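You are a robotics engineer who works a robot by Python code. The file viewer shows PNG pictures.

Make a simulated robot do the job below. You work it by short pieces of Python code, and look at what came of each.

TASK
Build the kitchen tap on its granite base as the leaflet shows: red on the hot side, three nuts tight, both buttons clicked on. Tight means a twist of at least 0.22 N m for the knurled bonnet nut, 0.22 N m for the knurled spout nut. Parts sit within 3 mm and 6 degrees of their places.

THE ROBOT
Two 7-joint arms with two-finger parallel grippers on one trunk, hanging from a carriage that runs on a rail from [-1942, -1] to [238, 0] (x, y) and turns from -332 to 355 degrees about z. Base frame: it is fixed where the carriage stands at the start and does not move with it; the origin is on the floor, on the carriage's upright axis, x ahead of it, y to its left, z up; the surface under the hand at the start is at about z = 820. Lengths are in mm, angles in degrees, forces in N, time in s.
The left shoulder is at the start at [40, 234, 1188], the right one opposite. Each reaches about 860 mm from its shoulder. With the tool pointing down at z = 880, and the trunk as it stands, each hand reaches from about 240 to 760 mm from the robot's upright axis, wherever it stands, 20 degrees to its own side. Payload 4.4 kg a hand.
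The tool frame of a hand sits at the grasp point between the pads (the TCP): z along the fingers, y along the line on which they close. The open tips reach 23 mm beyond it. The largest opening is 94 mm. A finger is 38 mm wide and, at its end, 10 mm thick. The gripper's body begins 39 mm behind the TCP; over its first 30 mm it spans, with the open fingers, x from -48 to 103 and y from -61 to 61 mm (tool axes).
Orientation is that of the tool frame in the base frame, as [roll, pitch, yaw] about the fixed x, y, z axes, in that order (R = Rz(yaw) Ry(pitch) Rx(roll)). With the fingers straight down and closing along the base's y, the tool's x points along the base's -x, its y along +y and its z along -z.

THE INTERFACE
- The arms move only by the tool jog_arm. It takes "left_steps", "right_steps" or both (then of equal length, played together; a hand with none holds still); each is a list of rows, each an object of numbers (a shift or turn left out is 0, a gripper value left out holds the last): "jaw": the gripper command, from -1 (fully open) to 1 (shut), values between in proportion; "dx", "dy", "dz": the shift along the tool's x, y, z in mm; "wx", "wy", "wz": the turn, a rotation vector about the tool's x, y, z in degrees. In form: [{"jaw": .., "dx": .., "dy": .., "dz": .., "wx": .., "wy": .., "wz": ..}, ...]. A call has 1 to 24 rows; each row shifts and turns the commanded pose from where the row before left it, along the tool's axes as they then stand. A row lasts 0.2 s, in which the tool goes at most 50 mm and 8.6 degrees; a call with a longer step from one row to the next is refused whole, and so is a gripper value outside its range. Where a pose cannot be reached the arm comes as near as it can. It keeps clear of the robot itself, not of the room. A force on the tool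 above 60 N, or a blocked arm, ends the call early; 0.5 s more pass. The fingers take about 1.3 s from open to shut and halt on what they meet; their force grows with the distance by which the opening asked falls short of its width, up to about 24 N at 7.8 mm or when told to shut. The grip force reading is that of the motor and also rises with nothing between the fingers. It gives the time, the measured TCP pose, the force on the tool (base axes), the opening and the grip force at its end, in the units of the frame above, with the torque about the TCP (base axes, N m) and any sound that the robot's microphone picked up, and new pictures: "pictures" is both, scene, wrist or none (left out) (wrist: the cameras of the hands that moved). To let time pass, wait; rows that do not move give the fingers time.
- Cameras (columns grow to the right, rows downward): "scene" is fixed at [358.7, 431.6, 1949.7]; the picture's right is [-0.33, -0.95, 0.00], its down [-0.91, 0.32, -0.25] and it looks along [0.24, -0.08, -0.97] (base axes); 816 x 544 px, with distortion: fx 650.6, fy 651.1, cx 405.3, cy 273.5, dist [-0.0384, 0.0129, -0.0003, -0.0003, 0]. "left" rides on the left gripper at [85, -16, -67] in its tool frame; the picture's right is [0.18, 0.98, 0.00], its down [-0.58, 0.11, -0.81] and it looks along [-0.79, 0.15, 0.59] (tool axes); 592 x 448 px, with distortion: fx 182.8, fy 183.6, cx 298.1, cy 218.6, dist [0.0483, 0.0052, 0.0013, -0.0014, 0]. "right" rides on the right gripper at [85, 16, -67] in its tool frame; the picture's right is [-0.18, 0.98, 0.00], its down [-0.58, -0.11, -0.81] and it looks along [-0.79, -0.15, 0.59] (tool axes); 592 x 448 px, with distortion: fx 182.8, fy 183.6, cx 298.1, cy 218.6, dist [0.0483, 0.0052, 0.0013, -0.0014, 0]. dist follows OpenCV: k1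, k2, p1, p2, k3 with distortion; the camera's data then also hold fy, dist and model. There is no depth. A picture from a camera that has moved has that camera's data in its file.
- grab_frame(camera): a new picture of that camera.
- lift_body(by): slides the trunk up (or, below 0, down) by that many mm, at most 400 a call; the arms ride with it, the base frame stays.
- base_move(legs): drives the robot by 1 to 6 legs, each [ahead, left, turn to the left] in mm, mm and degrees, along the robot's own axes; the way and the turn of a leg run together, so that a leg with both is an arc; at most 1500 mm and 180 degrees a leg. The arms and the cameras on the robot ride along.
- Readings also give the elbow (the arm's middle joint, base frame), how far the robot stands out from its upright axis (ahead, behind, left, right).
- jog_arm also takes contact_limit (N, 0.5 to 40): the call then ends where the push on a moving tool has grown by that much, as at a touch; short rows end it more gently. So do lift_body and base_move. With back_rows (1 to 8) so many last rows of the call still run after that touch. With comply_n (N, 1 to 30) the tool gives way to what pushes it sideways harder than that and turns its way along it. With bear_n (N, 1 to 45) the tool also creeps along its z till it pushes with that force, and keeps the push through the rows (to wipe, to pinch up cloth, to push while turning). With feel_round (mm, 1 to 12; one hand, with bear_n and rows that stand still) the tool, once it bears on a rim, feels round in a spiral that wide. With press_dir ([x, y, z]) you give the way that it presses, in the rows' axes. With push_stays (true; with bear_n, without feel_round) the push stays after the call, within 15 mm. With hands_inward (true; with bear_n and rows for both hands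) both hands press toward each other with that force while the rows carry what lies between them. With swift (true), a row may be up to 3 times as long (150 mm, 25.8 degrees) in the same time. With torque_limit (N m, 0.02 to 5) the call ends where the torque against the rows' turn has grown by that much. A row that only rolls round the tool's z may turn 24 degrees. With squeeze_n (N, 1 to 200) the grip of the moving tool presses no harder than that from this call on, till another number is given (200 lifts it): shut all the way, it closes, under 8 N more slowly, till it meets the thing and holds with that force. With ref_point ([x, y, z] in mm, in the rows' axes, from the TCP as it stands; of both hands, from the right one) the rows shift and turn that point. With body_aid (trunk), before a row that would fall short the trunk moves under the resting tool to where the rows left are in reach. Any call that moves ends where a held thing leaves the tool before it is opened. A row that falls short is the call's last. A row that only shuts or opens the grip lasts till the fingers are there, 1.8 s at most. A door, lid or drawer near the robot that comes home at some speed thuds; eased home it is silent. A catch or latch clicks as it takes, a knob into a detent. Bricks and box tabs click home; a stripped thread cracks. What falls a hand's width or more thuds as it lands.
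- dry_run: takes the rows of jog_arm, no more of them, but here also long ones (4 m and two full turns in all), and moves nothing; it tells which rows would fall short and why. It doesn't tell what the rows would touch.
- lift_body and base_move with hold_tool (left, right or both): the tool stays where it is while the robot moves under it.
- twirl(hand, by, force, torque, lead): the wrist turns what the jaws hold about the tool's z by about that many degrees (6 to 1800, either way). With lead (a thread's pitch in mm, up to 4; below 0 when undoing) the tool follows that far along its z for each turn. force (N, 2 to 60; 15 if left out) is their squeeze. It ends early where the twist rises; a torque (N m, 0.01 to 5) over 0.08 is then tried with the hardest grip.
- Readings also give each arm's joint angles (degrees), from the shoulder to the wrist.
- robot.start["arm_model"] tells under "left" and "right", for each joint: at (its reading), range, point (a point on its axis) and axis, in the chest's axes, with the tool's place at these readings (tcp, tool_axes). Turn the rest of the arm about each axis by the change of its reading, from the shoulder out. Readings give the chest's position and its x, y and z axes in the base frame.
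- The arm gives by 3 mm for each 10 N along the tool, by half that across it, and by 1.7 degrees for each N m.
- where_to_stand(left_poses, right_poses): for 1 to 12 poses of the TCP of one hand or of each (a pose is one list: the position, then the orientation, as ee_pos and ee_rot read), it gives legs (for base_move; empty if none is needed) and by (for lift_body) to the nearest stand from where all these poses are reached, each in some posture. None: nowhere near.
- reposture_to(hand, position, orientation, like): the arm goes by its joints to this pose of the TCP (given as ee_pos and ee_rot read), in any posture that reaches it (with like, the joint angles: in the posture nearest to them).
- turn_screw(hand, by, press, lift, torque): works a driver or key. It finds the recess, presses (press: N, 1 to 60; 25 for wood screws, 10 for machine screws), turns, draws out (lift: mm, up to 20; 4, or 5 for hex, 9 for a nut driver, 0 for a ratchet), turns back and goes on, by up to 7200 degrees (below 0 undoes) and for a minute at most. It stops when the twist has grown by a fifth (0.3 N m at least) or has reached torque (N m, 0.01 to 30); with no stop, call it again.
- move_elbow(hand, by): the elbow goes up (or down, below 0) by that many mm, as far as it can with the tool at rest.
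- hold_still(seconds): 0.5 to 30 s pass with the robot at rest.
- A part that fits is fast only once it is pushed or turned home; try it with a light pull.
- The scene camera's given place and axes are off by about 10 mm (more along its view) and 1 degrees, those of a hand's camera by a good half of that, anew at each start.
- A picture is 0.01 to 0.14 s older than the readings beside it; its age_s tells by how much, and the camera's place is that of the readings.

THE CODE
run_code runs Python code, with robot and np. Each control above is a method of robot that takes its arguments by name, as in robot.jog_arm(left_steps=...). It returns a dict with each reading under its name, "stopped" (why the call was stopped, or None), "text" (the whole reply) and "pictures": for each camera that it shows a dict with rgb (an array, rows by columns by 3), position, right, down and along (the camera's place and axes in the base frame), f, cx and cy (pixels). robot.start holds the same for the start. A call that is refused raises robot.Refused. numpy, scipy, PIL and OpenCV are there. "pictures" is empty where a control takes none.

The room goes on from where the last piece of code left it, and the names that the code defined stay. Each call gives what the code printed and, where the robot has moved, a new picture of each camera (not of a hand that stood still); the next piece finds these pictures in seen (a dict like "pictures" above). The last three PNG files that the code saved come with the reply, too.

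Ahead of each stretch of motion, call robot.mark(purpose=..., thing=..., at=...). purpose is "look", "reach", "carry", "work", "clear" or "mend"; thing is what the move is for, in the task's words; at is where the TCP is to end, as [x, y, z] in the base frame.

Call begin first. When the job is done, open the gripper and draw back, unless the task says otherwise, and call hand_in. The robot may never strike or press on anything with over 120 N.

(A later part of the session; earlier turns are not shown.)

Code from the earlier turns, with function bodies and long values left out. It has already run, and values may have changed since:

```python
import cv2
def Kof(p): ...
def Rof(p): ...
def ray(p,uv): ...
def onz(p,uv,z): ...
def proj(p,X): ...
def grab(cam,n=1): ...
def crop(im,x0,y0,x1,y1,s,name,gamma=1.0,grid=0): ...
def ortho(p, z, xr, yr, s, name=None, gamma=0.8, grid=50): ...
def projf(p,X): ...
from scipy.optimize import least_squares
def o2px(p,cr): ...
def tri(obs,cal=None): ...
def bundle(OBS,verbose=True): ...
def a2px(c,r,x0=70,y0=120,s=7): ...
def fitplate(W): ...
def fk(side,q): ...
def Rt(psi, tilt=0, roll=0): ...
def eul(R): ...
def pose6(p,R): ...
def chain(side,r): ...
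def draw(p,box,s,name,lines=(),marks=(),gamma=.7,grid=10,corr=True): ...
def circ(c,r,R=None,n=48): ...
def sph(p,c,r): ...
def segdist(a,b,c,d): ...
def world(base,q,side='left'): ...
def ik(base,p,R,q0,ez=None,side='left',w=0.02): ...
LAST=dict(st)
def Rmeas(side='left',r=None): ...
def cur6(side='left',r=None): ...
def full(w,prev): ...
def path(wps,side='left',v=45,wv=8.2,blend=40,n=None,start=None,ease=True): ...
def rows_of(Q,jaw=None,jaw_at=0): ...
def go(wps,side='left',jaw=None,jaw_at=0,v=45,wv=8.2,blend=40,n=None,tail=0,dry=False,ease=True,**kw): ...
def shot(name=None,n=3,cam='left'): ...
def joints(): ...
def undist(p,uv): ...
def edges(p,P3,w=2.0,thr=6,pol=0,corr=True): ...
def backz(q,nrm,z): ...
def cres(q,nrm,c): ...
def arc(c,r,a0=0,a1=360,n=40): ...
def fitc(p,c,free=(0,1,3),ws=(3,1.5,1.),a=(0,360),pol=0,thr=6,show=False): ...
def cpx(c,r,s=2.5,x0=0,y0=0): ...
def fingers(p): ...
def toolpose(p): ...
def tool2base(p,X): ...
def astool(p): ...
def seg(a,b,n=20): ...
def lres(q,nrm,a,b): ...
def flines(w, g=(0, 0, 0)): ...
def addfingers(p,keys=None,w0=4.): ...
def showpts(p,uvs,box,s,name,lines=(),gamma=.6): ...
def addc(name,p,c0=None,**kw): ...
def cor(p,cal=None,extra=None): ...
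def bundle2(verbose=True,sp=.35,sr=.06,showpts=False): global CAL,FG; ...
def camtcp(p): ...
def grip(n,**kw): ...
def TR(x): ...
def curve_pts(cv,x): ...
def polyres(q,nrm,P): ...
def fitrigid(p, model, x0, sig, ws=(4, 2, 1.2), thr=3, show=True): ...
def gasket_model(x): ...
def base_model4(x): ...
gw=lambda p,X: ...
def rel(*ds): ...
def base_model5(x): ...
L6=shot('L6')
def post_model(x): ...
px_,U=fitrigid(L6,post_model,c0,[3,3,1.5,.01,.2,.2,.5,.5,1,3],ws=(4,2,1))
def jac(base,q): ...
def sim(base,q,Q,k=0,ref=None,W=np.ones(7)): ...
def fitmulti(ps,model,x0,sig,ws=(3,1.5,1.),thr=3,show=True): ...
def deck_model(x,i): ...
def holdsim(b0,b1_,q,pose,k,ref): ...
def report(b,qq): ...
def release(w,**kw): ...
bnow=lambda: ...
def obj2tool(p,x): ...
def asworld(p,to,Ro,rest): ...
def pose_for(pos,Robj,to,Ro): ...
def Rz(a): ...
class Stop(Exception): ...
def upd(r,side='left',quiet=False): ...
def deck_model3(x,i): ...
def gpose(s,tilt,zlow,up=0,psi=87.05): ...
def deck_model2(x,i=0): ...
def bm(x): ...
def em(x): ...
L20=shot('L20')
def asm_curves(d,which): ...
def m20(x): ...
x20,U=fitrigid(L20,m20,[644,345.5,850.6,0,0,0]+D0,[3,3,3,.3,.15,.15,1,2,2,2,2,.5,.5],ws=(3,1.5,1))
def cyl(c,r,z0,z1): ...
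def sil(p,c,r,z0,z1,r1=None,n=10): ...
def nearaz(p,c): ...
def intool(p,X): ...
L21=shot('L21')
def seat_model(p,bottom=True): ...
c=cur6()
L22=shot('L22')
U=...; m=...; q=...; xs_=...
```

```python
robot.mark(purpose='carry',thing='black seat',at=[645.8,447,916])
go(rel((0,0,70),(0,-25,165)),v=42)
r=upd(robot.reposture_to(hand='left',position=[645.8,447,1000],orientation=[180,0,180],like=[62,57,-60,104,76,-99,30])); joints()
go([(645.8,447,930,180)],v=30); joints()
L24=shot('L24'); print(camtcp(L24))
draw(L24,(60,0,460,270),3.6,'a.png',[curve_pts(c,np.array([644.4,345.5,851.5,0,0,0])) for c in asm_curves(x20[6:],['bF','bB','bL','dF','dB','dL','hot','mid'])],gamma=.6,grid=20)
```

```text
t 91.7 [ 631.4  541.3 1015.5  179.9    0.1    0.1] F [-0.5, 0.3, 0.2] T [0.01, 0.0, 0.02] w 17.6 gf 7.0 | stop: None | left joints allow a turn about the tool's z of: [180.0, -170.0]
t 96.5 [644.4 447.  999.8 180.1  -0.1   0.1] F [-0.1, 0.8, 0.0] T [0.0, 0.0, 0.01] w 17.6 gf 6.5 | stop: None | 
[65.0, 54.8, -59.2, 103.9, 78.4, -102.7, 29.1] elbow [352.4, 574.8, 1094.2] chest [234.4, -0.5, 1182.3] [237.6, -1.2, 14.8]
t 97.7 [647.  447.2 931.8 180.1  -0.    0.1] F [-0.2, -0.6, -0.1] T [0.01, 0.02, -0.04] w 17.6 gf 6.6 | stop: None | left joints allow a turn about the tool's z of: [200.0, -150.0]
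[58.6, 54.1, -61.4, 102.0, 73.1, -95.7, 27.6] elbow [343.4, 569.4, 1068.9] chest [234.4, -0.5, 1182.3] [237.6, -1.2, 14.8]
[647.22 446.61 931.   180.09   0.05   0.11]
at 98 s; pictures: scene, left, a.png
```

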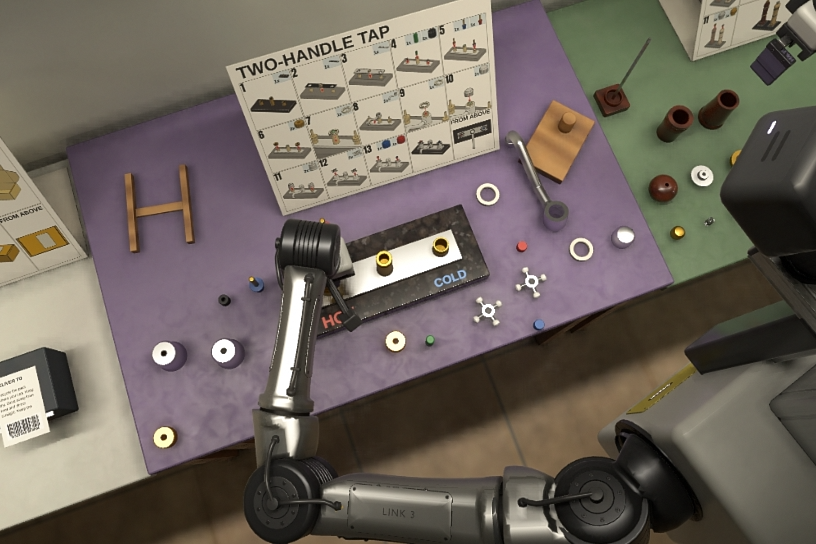

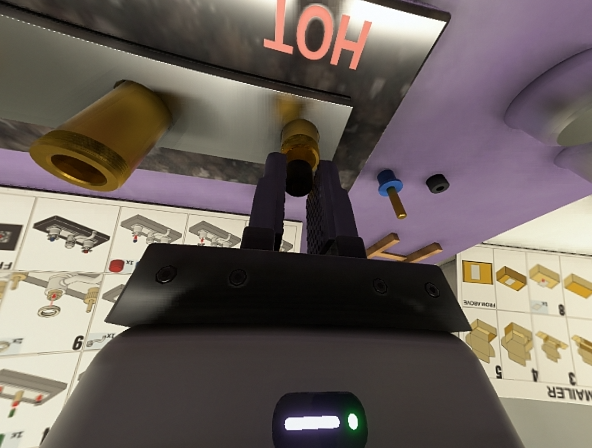

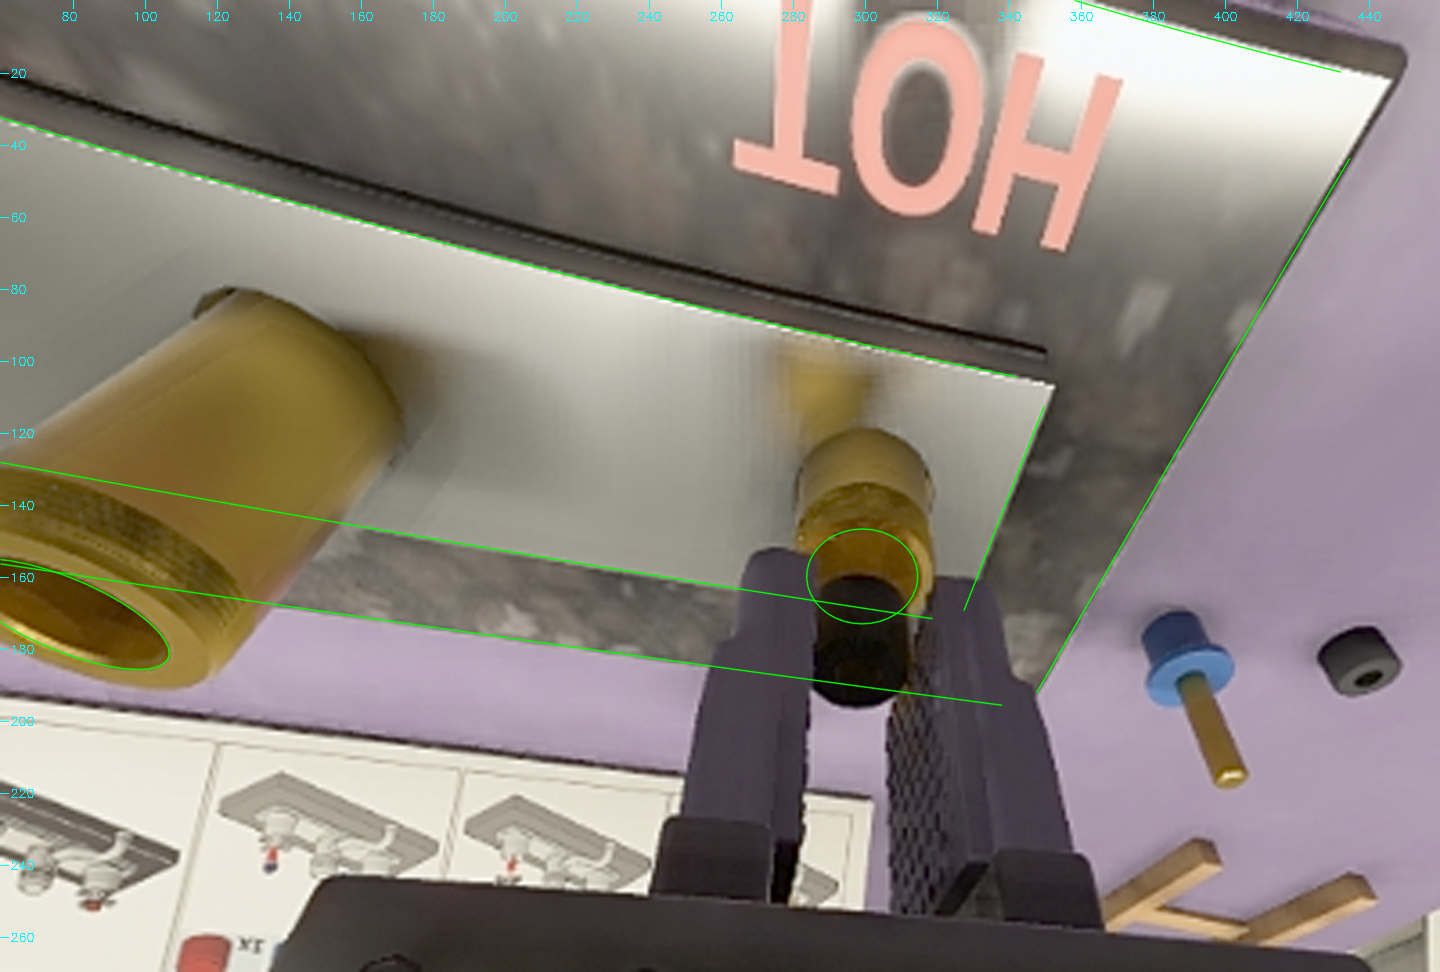

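```python
def gmask(p,held=()):
    q=cor(astool(p)); m=np.zeros(p['rgb'].shape[:2],np.uint8); w=p['r']['left_grip_width']/2
    def hull(P): cv2.fillConvexPoly(m,cv2.convexHull(np.round(projf(q,np.array(P,float))).astype(np.int32)),1)
    for s in (1,-1):
        hull([[x,s*y,z] for x in(-19,19) for y,z in((w,23),(w+10.5,23),(w+11,2),(w+15,2),(w+19,-28),(w,-39),(w+22,-39))])
    cv2.fillPoly(m,[np.array([[150,241],[440,262],[475,330],[560,448],[30,448],[103,322]],np.int32)],1)
    for (x,y,r,z0,z1) in held: hull(np.vstack([circ([x,y,z0],r),circ([x,y,z1],r)]))
    return cv2.dilate(m,np.ones((7,7),np.uint8))>0
AD=dict(Wb=69.2,Wf=67.4,Lb=169.5,Hd=12.8,Hs=40.5,Hm=75.8,Wd=27.8,Ld=131.8,ox=0.,oy=0.,oa=0.)
OCC={'hot':(0,101.6,13.5,13,40.5),'mid':(0,0,13.5,13,75.8),'cold':(0,-101.6,13.5,13,40.5)}
RIMS={'hot':(101.6,'Hs',10.4),'mid':(0,'Hm',8.4),'cold':(-101.6,'Hs',10.4)}; SILS=['hot','mid','cold']; EXTRA=[]
def curves(A,o):
    C=[]; Wb,Lb,Hd,Wd,Ld=A['Wb'],A['Lb'],A['Hd'],A['Wd'],A['Ld']
    dk=lambda P: P@Rz(A['oa']).T+[A['ox'],A['oy'],0]
    if o[0]<Wb-15: C.append(('bB',seg([Wb,-160,-1],[Wb,160,-1],50)))
    if o[0]>-Wb+15: C.append(('bF',seg([-Wb,-160,-1],[-Wb,160,-1],50)))
    if o[1]<Lb-15: C.append(('bL',seg([-60,Lb,-1],[60,Lb,-1],24)))
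    if o[1]>-Lb+15: C.append(('bR',seg([-60,-Lb,-1],[60,-Lb,-1],24)))
    C+=[('dF',dk(seg([-Wd,-125,Hd],[-Wd,125,Hd],50))),('dB',dk(seg([Wd,-125,Hd],[Wd,125,Hd],50))),('dL',dk(seg([-24,Ld,Hd],[24,Ld,Hd],16))),('dR',dk(seg([-24,-Ld,Hd],[24,-Ld,Hd],16)))]
    for k,(y,h,r) in RIMS.items(): C.append((k,arc([0,y,A[h]],r,n=40)))
    for k in SILS:
        x,y,_,z0,z1=OCC[k]; d=np.array([x,y])-o[:2]; D=np.linalg.norm(d); a=np.arctan2(d[1],d[0])
        if D>30:
            for s in (1,-1):
                b=a+s*(np.pi/2+np.arcsin(13/D)); pt=[x+13*np.cos(b),y+13*np.sin(b)]; C.append((k,seg(pt+[z0+3],pt+[z1-4],10)))
    return C+[(k,f(o)) for k,f in EXTRA]
def hidden(o,P,skip):
    h=np.zeros(len(P),bool); t=np.linspace(0.3,.995,120)[:,None,None]; Sg=o+(P-o)[None]*t
    for k,(x,y,r,z0,z1) in OCC.items():
        if k==skip: continue
        h|=(((Sg[...,0]-x)**2+(Sg[...,1]-y)**2<(r+1.5)**2)&(Sg[...,2]>z0)&(Sg[...,2]<z1+1.5)).any(0)
    return h
def asm_obs(p,x,A,w,mask):
    q=cor(p); o=(q['position']-x[:3])@TR(x); obs=[]
    for i,(k,P) in enumerate(curves(A,o)):
        Pw=curve_pts(P,x); vis=~hidden(o,P,k); dep=(Pw-q['position'])@q['along']; uv=projf(q,Pw)
        vis&=(dep>20)&(uv[:,0]>4)&(uv[:,0]<587)&(uv[:,1]>4)&(uv[:,1]<443)
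        ui=np.clip(np.round(uv).astype(int),0,[591,447]); vis&=~mask[ui[:,1],ui[:,0]]
        if vis.sum()<3: continue
        e=edges(p,Pw[dep>20],w,4) if (dep>20).sum()>3 else []
        if not len(e): continue
        keep=vis[((e[:,None]-uv[None])**2).sum(2).argmin(1)]; e=e[keep]
        if len(e)>2: obs.append((i,e,undist(p,e)))
    return o,obs
def asm_res(p,x,A,o,obs):
    q=cor(p); C=curves(A,o); out=[]
    for i,e,n in obs:
        P=curve_pts(C[i][1],x); P=P[(P-q['position'])@q['along']>10]; out.append(polyres(q,n,P))
    return np.concatenate(out)
X0=np.array([644.3,345.6,851.3,0,0,0])
def locate(p,held=(),name=None,x0=None,ws=(4,2,1.2),box=(0,0,592,280),s=2.4):
    x=(X0 if x0 is None else x0).copy(); mask=gmask(p,held); sig=np.array([2,2,1.5,.25,.25,.25])
    for w in ws:
        o,obs=asm_obs(p,x,AD,w,mask)
        s_=least_squares(lambda x:np.r_[asm_res(p,x,AD,o,obs)/.5,(x-X0)/sig*2],x,loss='cauchy',f_scale=1.); x=s_.x
    r=s_.fun[:-6]*.5; ok=np.abs(r)<1
    print('asm',x,'n',ok.sum(),'/',len(r),'rms %.2f'%np.sqrt((r[ok]**2).mean()))
    if name: showpts(p,[e for _,e,_ in obs],box,s,name,[curve_pts(P,x) for _,P in curves(AD,o)])
    p['asm']=x; p['obs']=(o,obs); return x
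def calib_asm(ps,keys=('Wb','Lb','Hd','Hs','Hm','Wd','Ld','ox','oy','oa')):
    sg=dict(Wb=1,Lb=1,Hd=.7,Hs=1.5,Hm=1.5,Wd=.3,Ld=.5,ox=.7,oy=.7,oa=.3); a0=np.array([AD[k] for k in keys]); sig=np.array([2,2,1.5,.25,.25,.25]); n=len(keys)
    def f(v):
        A=dict(AD); A.update(zip(keys,v[:n])); X=v[n:].reshape(-1,6)
        return np.concatenate([asm_res(p,x,A,*p['obs'])/.5 for p,x in zip(ps,X)]+[((X-X0)/sig*2).ravel(),(v[:n]-a0)/[sg[k] for k in keys]*2])
    s_=least_squares(f,np.r_[a0,np.concatenate([p['asm'] for p in ps])],loss='cauchy',max_nfev=15); AD.update(zip(keys,s_.x[:n])); print({k:round(float(v),2) for k,v in AD.items()}); print(s_.x[n:].reshape(-1,6))
HS=[(1.45,0,9,16,30.5)]
locate(L20); locate(L24,HS); calib_asm([L20,L24]); locate(L20,name='b.png'); x=locate(L24,HS,'a.png')
def post(p,k,z=None):
    y,h={'hot':(101.6,'Hs'),'mid':(0,'Hm'),'cold':(-101.6,'Hs')}[k]; return curve_pts(np.array([[0,y,AD[h] if z is None else z]]),p['asm'])[0]
print('post in tool',intool(L24,post(L24,'hot')))
T=astool(L24)
def seat_t(x): return [(arc(x[:3],9,110,250,14),0),(arc([x[0],x[1],x[2]+x[3]],9,-60,60,14),0)]
xt,U=fitrigid(T,seat_t,[1.45,0,16.1,14.4],[2,1,.3,.5],ws=(2,1))
```

```text
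asm [643.26 346.21 851.79  -0.05  -0.14  -0.06] n 285 / 287 rms 0.38
asm [644.45 345.94 851.42  -0.03  -0.31  -0.06] n 163 / 165 rms 0.40
{'Wb': 69.28, 'Wf': 67.4, 'Lb': 169.4, 'Hd': 13.99, 'Hs': 40.58, 'Hm': 75.8, 'Wd': 27.81, 'Ld': 131.83, 'ox': -0.05, 'oy': -0.13, 'oa': -0.08}
[[642.99 346.17 851.76  -0.01  -0.04  -0.04]
 [644.01 345.96 851.44   0.    -0.06  -0.08]]
asm [642.97 346.18 851.77  -0.    -0.05  -0.04] n 284 / 287 rms 0.28
asm [644.03 345.94 851.44   0.02  -0.05  -0.07] n 165 / 166 rms 0.31
post in tool [ 3.23  1.06 39.1 ]
rigid [ 1.74 -0.04 16.11 14.39] n 30 / 30 rms 0.23
at 98 s; pictures: b.png, a.png
```

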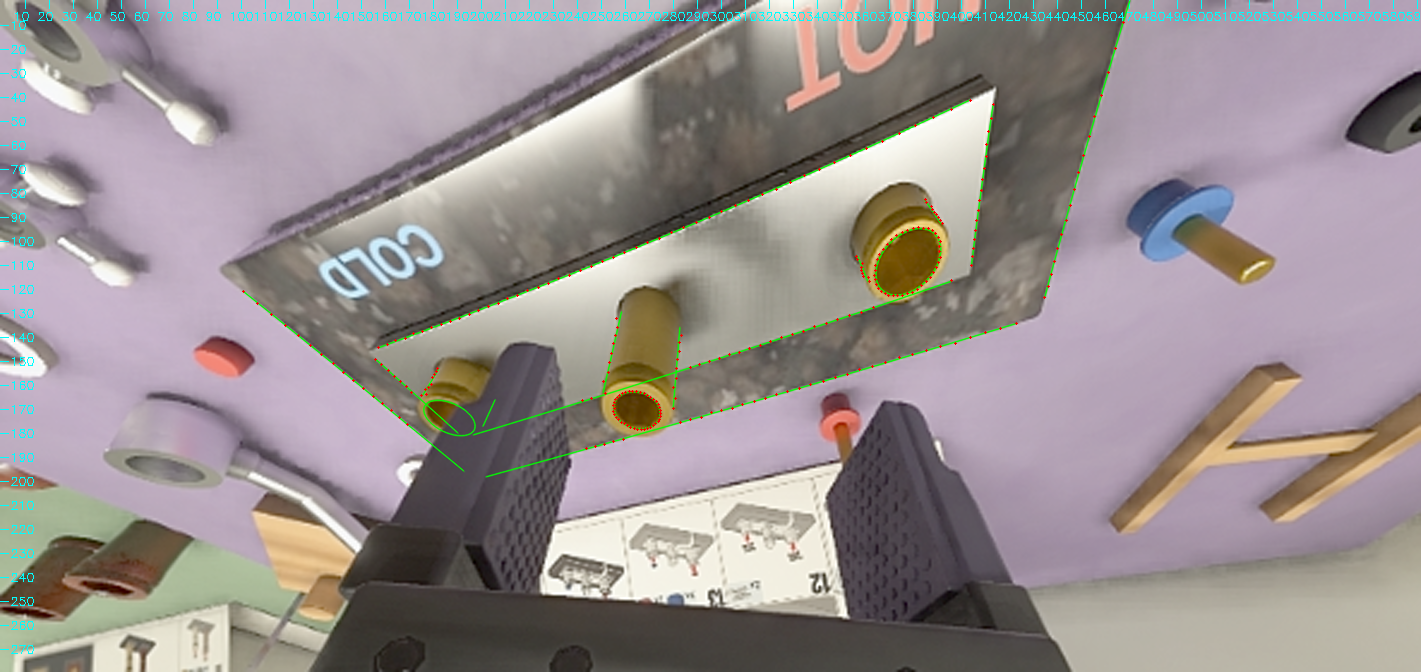

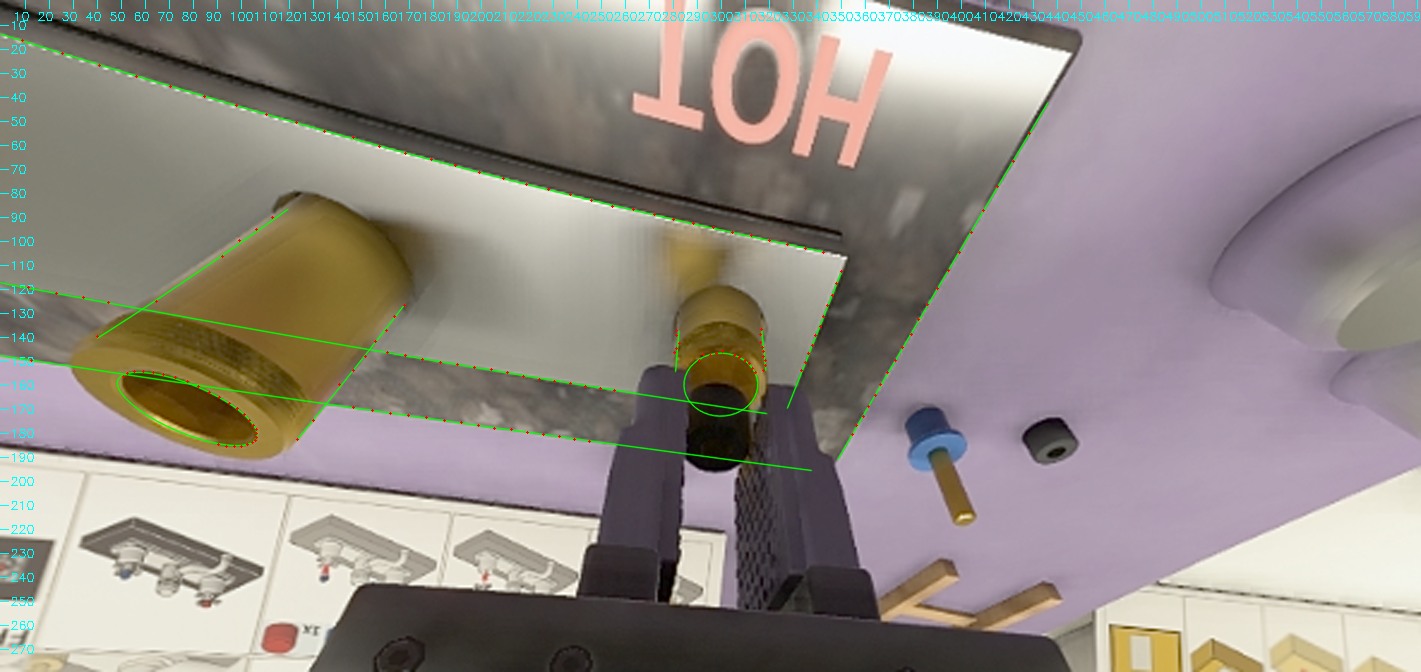

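```python
def jt(steps,**kw):
    rows=[]
    for s in steps:
        n=int(s[3]) if len(s)>3 else 1
        rows+=[dict(dx=s[0]/n,dy=s[1]/n,dz=s[2]/n) for i in range(n)]
    rows=[{k:float(v) for k,v in r.items()} for r in rows]
    return upd(robot.jog_arm(left_steps=rows,**kw))
jt([(1.5,1.05,3,1),(0,0,12,4)],contact_limit=3.5)
L25=shot('L25'); locate(L25,HS); print('post in tool',intool(L25,post(L25,'hot')))
xt,U=fitrigid(astool(L25),seat_t,xt,[2,1,.3,.5],ws=(2,1))
crop(L25,250,120,350,220,8,'a.png',.5,10)
```

```text
t 99.2 [646.3 447.5 921.4 180.1  -0.1   0.1] F [-0.3, -0.5, 0.3] T [0.0, 0.0, 0.02] w 17.6 gf 7.3 | stop: stopped in row 5 (left hand): the force on the tool changed by as much as was asked; the commanded pose now lies on the row's line, as far along as the tool got | left joints allow a turn about the tool's z of: [200.0, -150.0] ; stopped in row 5 (left hand): the force on the tool changed by as much as was asked; the commanded pose now lies on the row's line, as far along as the tool got
asm [643.89 345.04 851.11  -0.17  -0.15  -0.23] n 146 / 148 rms 0.30
post in tool [ 2.09 -0.35 29.96]
rigid [ 1.59  0.02 16.09 14.56] n 27 / 28 rms 0.23
at 99 s; pictures: scene, left, a.png
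```

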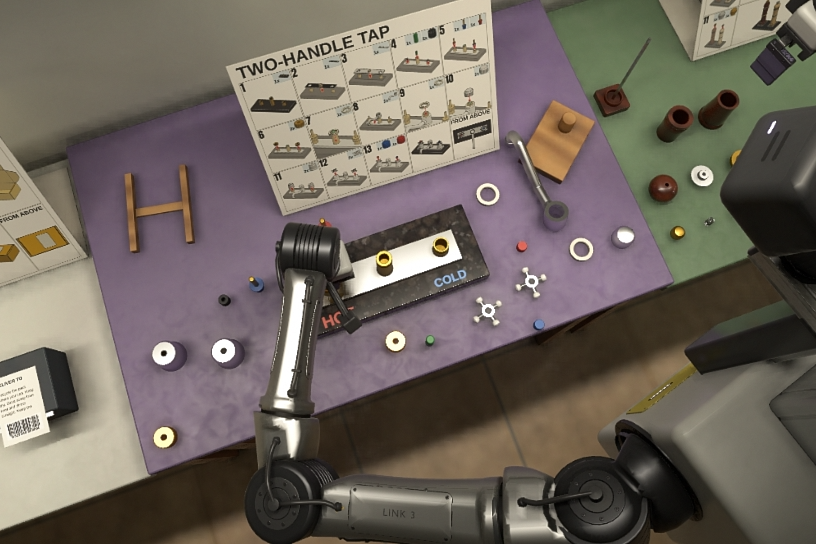

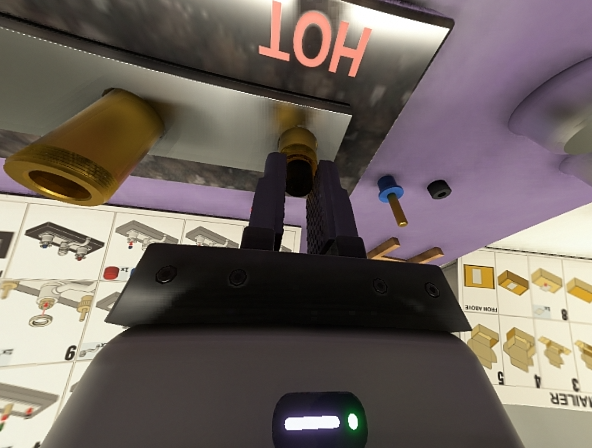

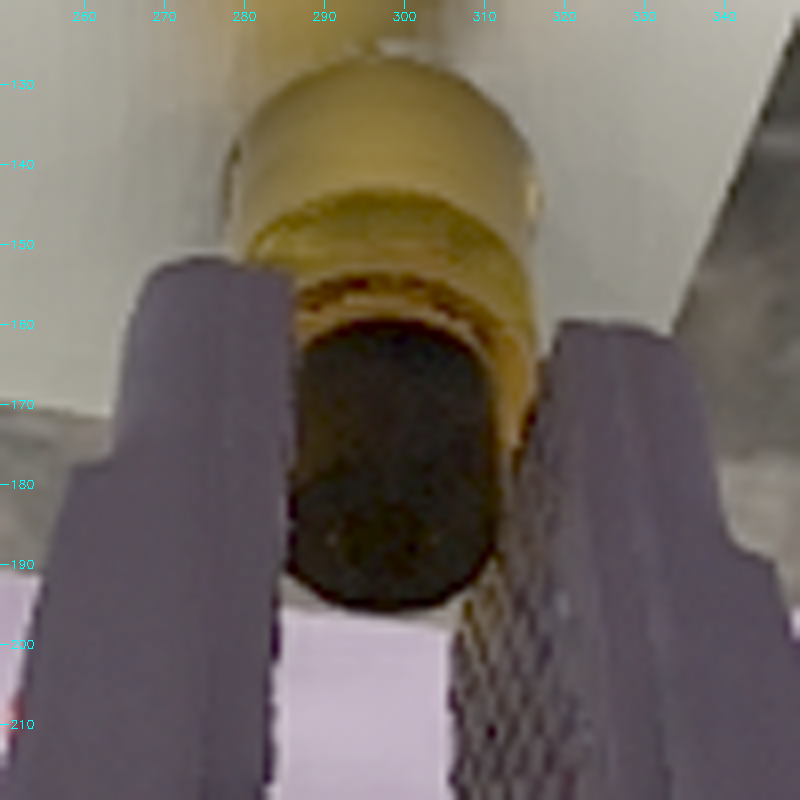

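```python
jt([(.7,-.35,0,1),(0,0,6,3)],contact_limit=5)
L26=shot('L26'); locate(L26,HS); print('post in tool',intool(L26,post(L26,'hot')))
crop(L26,250,120,350,220,8,'a.png',.5,10)
```

```text
t 100.5 [645.8 447.4 921.2 180.1  -0.1   0.1] F [0.1, -0.9, 0.0] T [0.0, -0.03, -0.03] w 17.6 gf 7.2 | stop: stopped in row 4 (left hand): the force on the tool changed by as much as was asked; the commanded pose now lies on the row's line, as far along as the tool got | left joints allow a turn about the tool's z of: [200.0, -150.0] ; stopped in row 4 (left hand): the force on the tool changed by as much as was asked; the commanded pose now lies on the row's line, as far along as the tool got
asm [644.01 345.09 851.02  -0.06  -0.16  -0.16] n 143 / 144 rms 0.29
post in tool [ 1.68 -0.39 29.72]
at 100 s; pictures: scene, a.png
```

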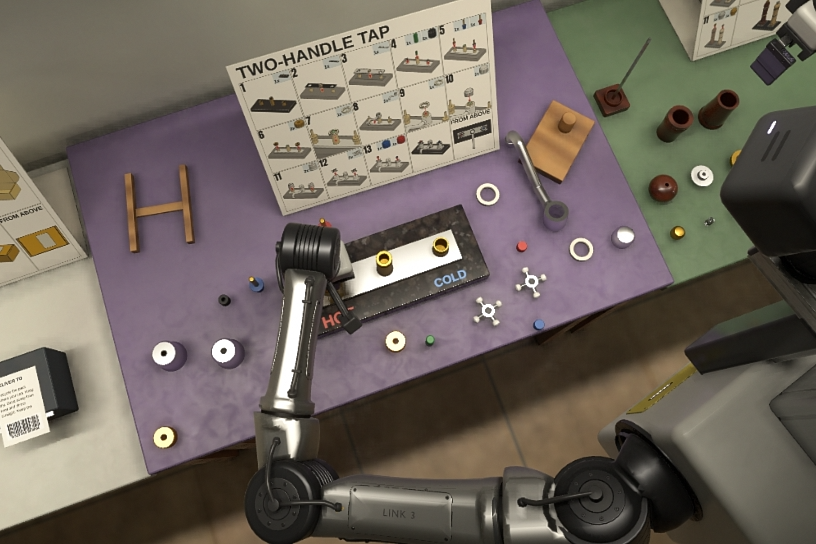

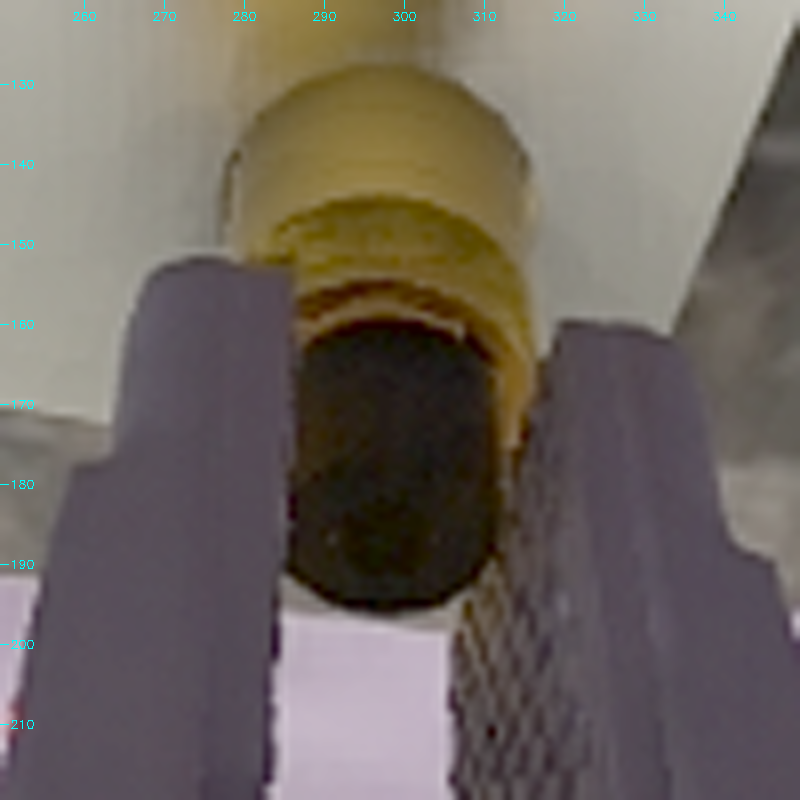

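```python
L26b=shot('L26b',10); L26b['asm']=L26['asm']
T=astool(L26b); pt=intool(L26,post(L26,'hot'))
draw(T,(272,135,322,200),18,'a.png',[(circ(pt,r),c) for r,c in((10.4,(0,255,0)),(12.5,(0,255,0)))]+[(circ([xt[0],xt[1],xt[2]+dz],9),(255,0,0)) for dz in (0,14.5)],gamma=.45)
crop(L26b,272,135,322,200,18,'b.png',.45,10)
T6=L6; draw(L6,(268,185,338,232),14,'c.png',[circ(px_[:3],r) for r in (9.6,10.6,12.5)],gamma=.6)
```

```text
at 100 s; pictures: a.png, b.png, c.png
```

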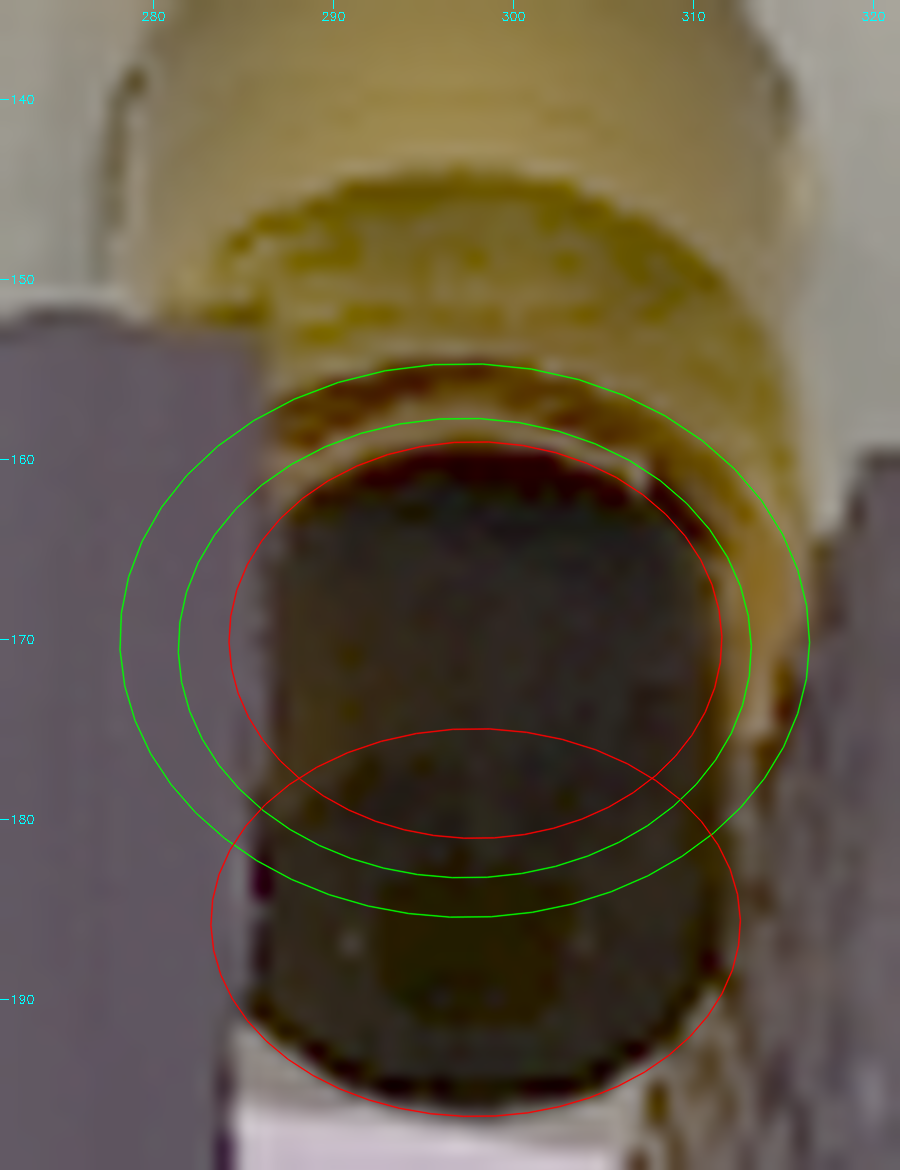

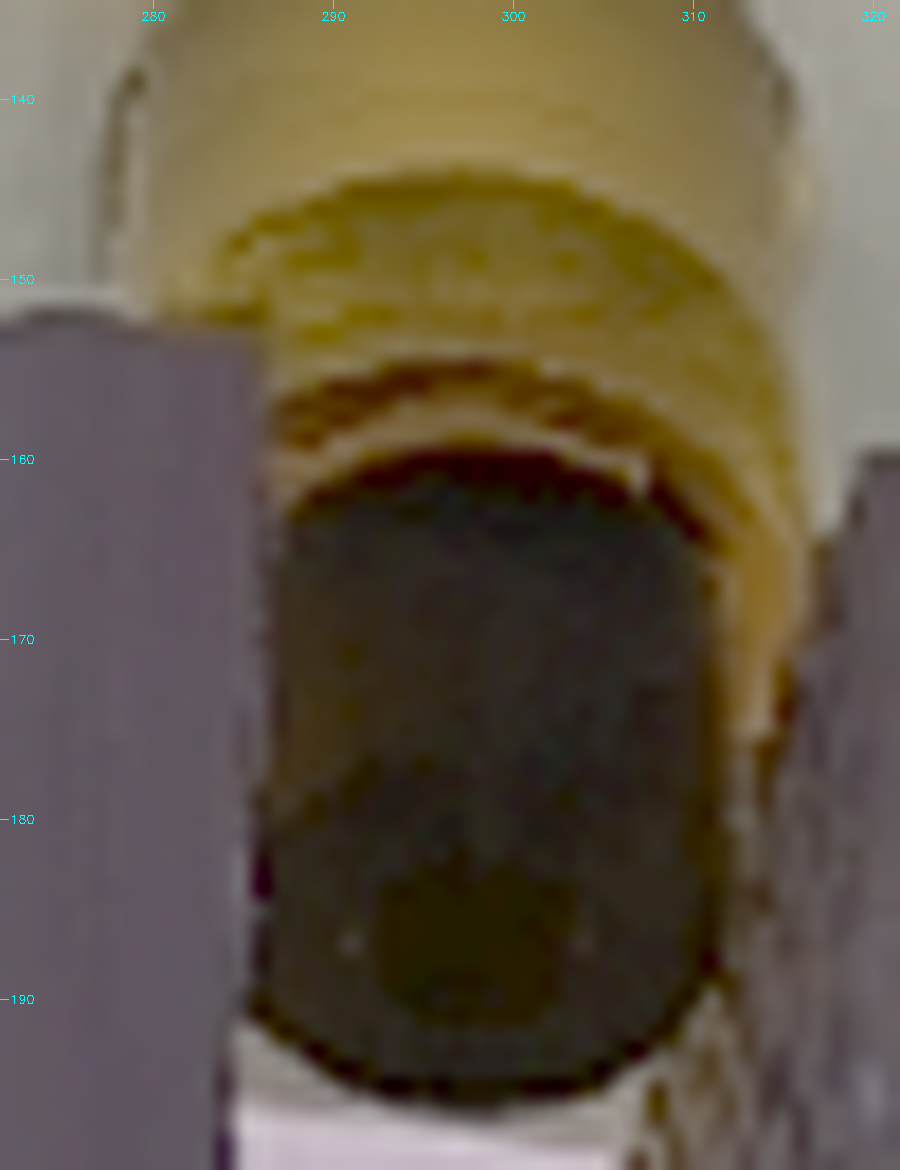

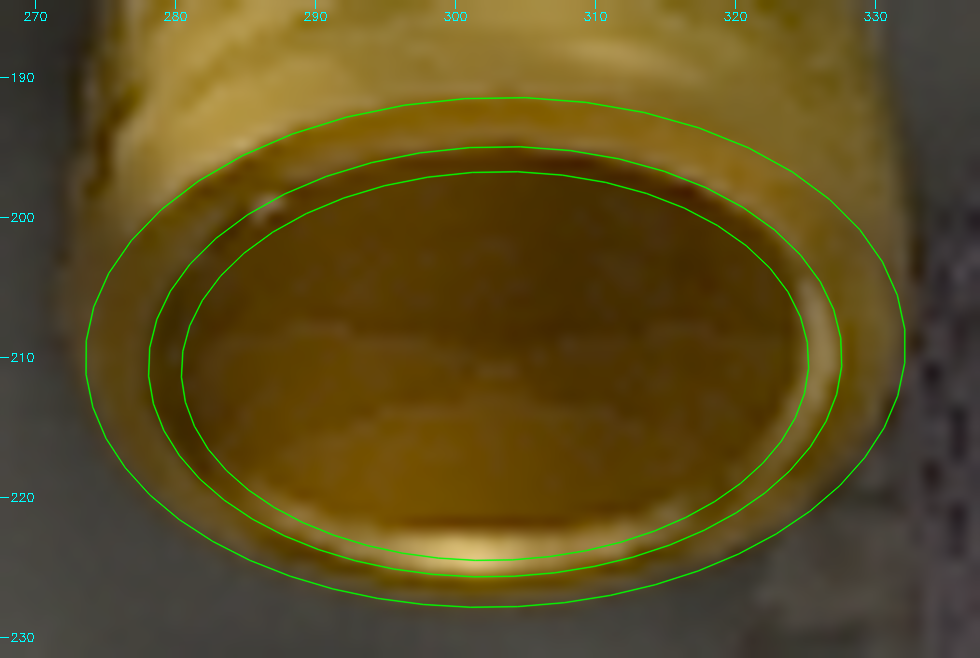

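```python
jt([(0,-.7,-.8,1),(0,0,6.6,3)],contact_limit=5)
L27=shot('L27'); locate(L27,HS); print('post in tool',intool(L27,post(L27,'hot')))
crop(L27,250,120,350,220,8,'a.png',.5,10)
```

```text
t 101.7 [644.8 448.1 917.4 180.1  -0.1   0.1] F [2.0, -0.2, 0.6] T [0.01, -0.01, 0.03] w 17.6 gf 7.5 | stop: None | left joints allow a turn about the tool's z of: [200.0, -150.0]
asm [644.86 345.63 850.71  -0.11  -0.1   -0.22] n 139 / 141 rms 0.30
post in tool [ 0.87 -0.14 25.71]
at 102 s; pictures: scene, left, a.png
```

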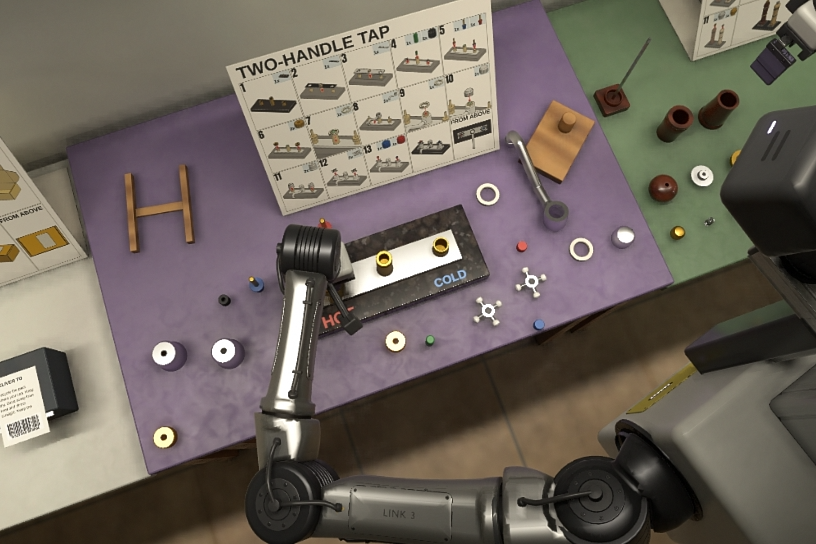

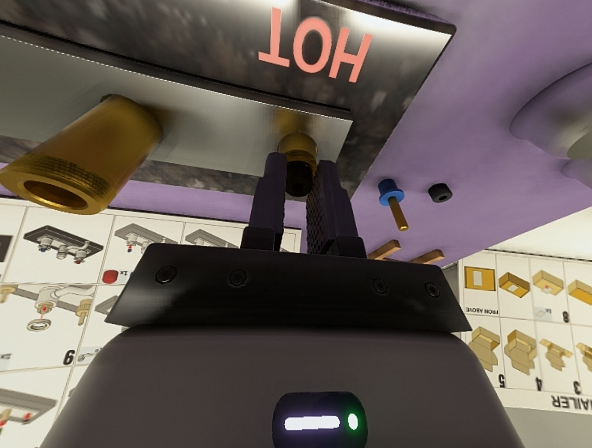

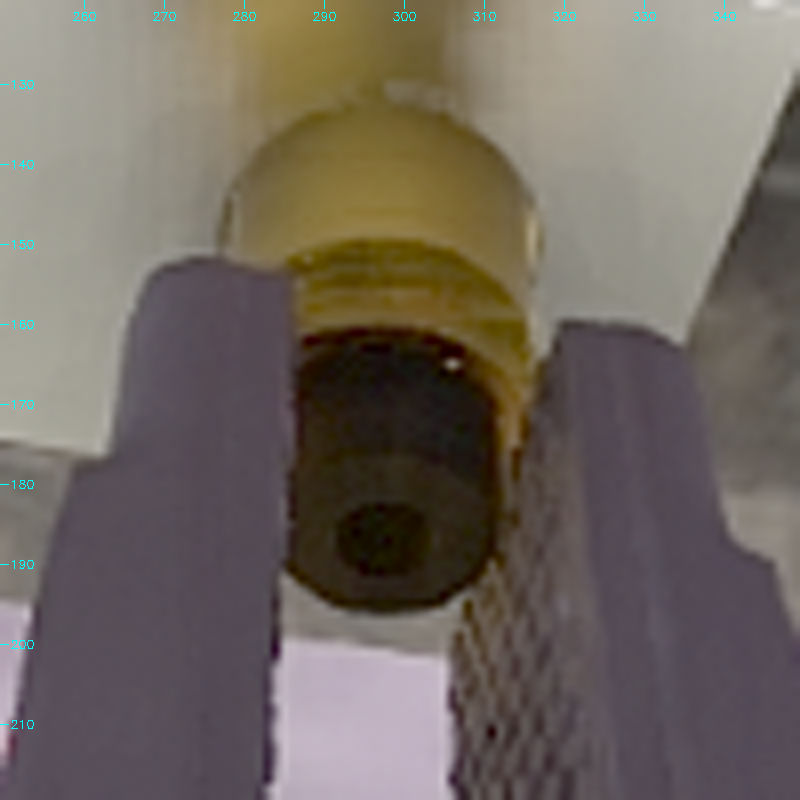

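```python
robot.mark(purpose='clear',thing='black seat',at=[645,448,945])
release(32)
robot.mark(purpose='reach',thing='second black seat',at=[694.3,625.9,852])
go([(646,452,950,180),(688,612,945,180),(694.3,625.9,900,180),(694.3,625.9,853,180)],v=38,blend=[15,40,15]); joints()
L28=shot('L28'); S28=shot('S28',5,'scene')
m=seat_model(L28,False); xs_,U=fitrigid(L28,m,[694.3,625.9,836,9,3.9,14.5],[3,3,1.2,.1,.2,1],ws=(5,2,1)); print(intool(L28,xs_[:3]))
showpts(L28,U,(240,130,350,230),8,'a.png',[P for P,_ in m(xs_)],gamma=.45)
crop(S28,305,225,465,305,8,'b.png',.7,10)
```

```text
t 102.5 [644.8 448.6 915.8 180.1   0.4  -0.1] F [-0.3, 0.0, -0.6] T [-0.03, 0.02, 0.0] w 31.7 gf 0.0 | stop: None | left joints allow a turn about the tool's z of: [200.0, -150.0]
t 104.8 [696.9 622.6 853.2 179.6  -0.    0.2] F [0.6, -0.2, -0.4] T [0.0, -0.02, 0.0] w 31.7 gf 0.1 | stop: None | left joints allow a turn about the tool's z of: [160.0, -180.0]
[60.4, 47.8, -62.3, 58.5, 71.1, -83.9, -8.4] elbow [382.2, 550.1, 1060.1] chest [234.8, -1.4, 1180.4] [237.6, -1.2, 14.8]
rigid [694.3  625.96 835.61   8.97   3.94  14.5 ] n 58 / 58 rms 0.40
[ 3.26  2.79 18.56]
at 105 s; pictures: scene, left, a.png, b.png
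```

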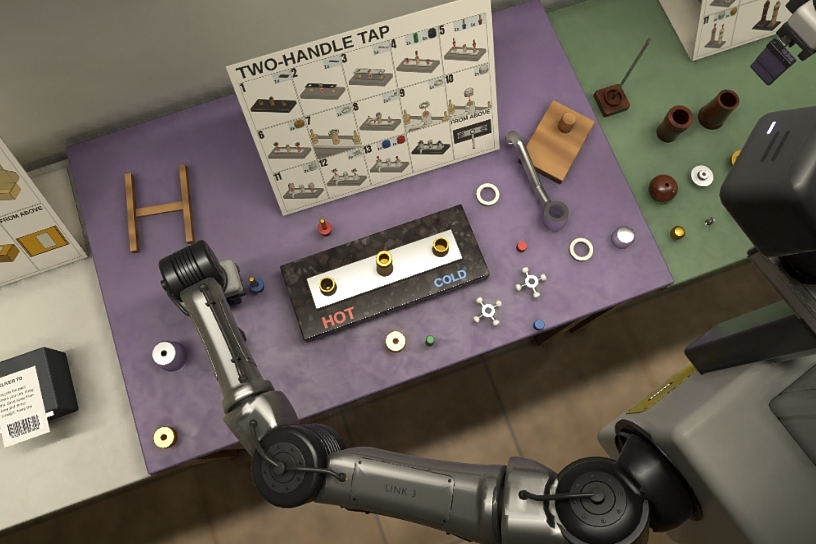

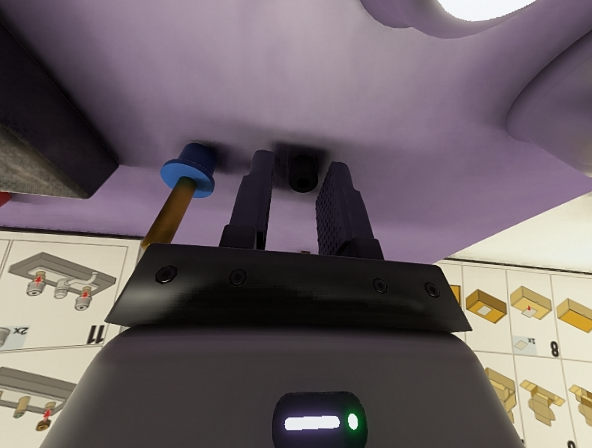

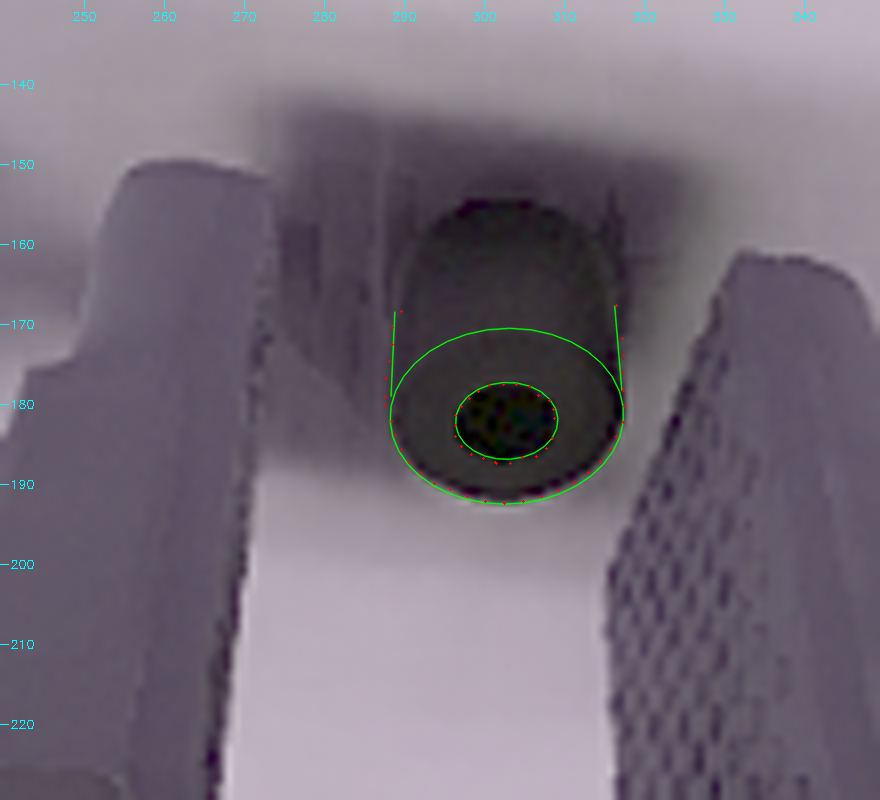

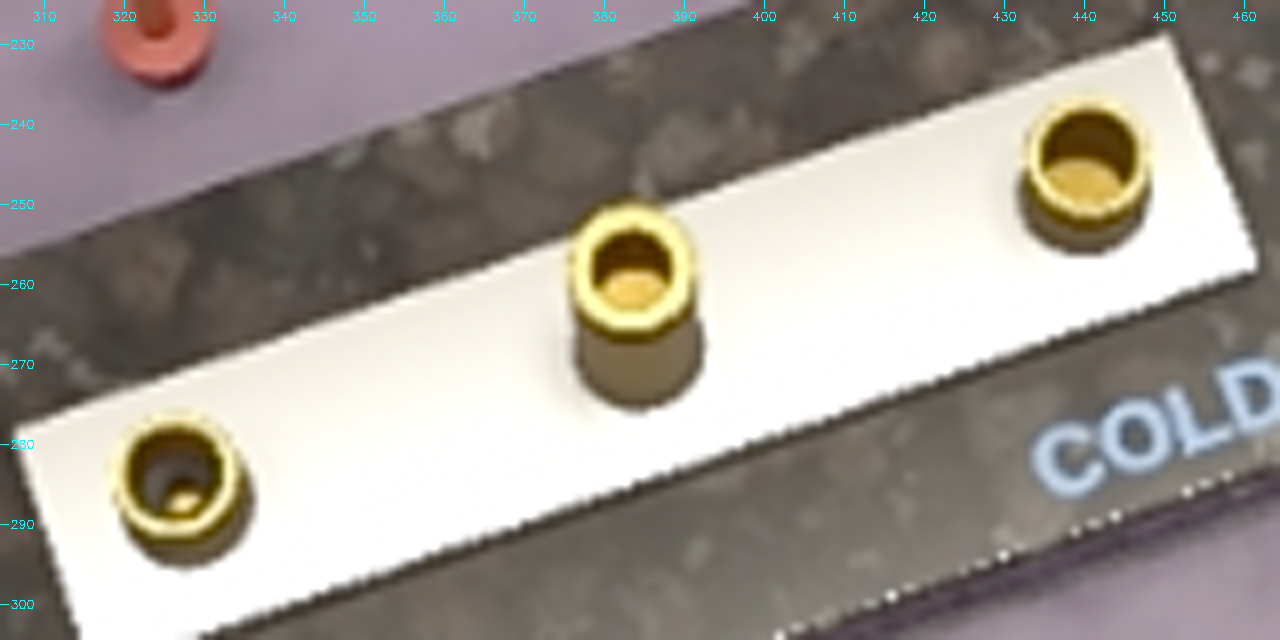

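```python
jt([(2.8,2.8,2.4,2)]); grip(10)
robot.mark(purpose='carry',thing='second black seat',at=[644.5,244,916])
c=cur6()
go([(c[0],c[1],925,180),(665,480,980,180),(645,290,980,180),(644.3,244,960,180),(644.3,244,929,180)],v=42,blend=[25,60,30,15]); joints()
L29=shot('L29'); HS=[(.5,0,9,16,30.5)]; locate(L29,HS,'a.png'); pt=intool(L29,post(L29,'cold')); print('post in tool',pt)
xt,U=fitrigid(astool(L29),seat_t,[.5,0,16.1,14.5],[2,1,.8,.2],ws=(3,1.5,1))
showpts(astool(L29),U,(260,130,340,210),10,'b.png',[P for P,_ in seat_t(xt)]+[circ(pt,10.5)],gamma=.45)
```

```text
t 105.4 [694.1 627.7 851.5 179.6  -0.    0.1] F [0.0, -0.4, -0.4] T [0.04, -0.01, -0.03] w 31.7 gf 0.2 | stop: None | left joints allow a turn about the tool's z of: [160.0, -180.0]
t 106.8 [694.2 627.6 851.4 179.6  -0.1   0.1] F [0.7, 0.0, -0.7] T [-0.01, 0.02, 0.01] w 17.6 gf 9.2 | stop: None | left joints allow a turn about the tool's z of: [160.0, -180.0]
t 110.0 [644.5 243.5 929.  180.1  -0.3   0.1] F [0.0, -0.1, -0.1] T [0.0, 0.03, 0.03] w 17.6 gf 9.4 | stop: None | left joints allow a turn about the tool's z of: [230.0, -120.0]
[65.0, 35.9, -73.9, 112.7, 71.5, -98.1, 57.8] elbow [446.7, 502.8, 1052.1] chest [234.7, -1.4, 1180.5] [237.6, -1.2, 14.8]
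asm [643.54 344.1  851.58   0.04  -0.2    0.07] n 240 / 249 rms 0.38
post in tool [ 1.82  0.   36.99]
rigid [-0.28  0.07 16.32 14.48] n 29 / 29 rms 0.24
at 110 s; pictures: scene, left, a.png, b.png
```

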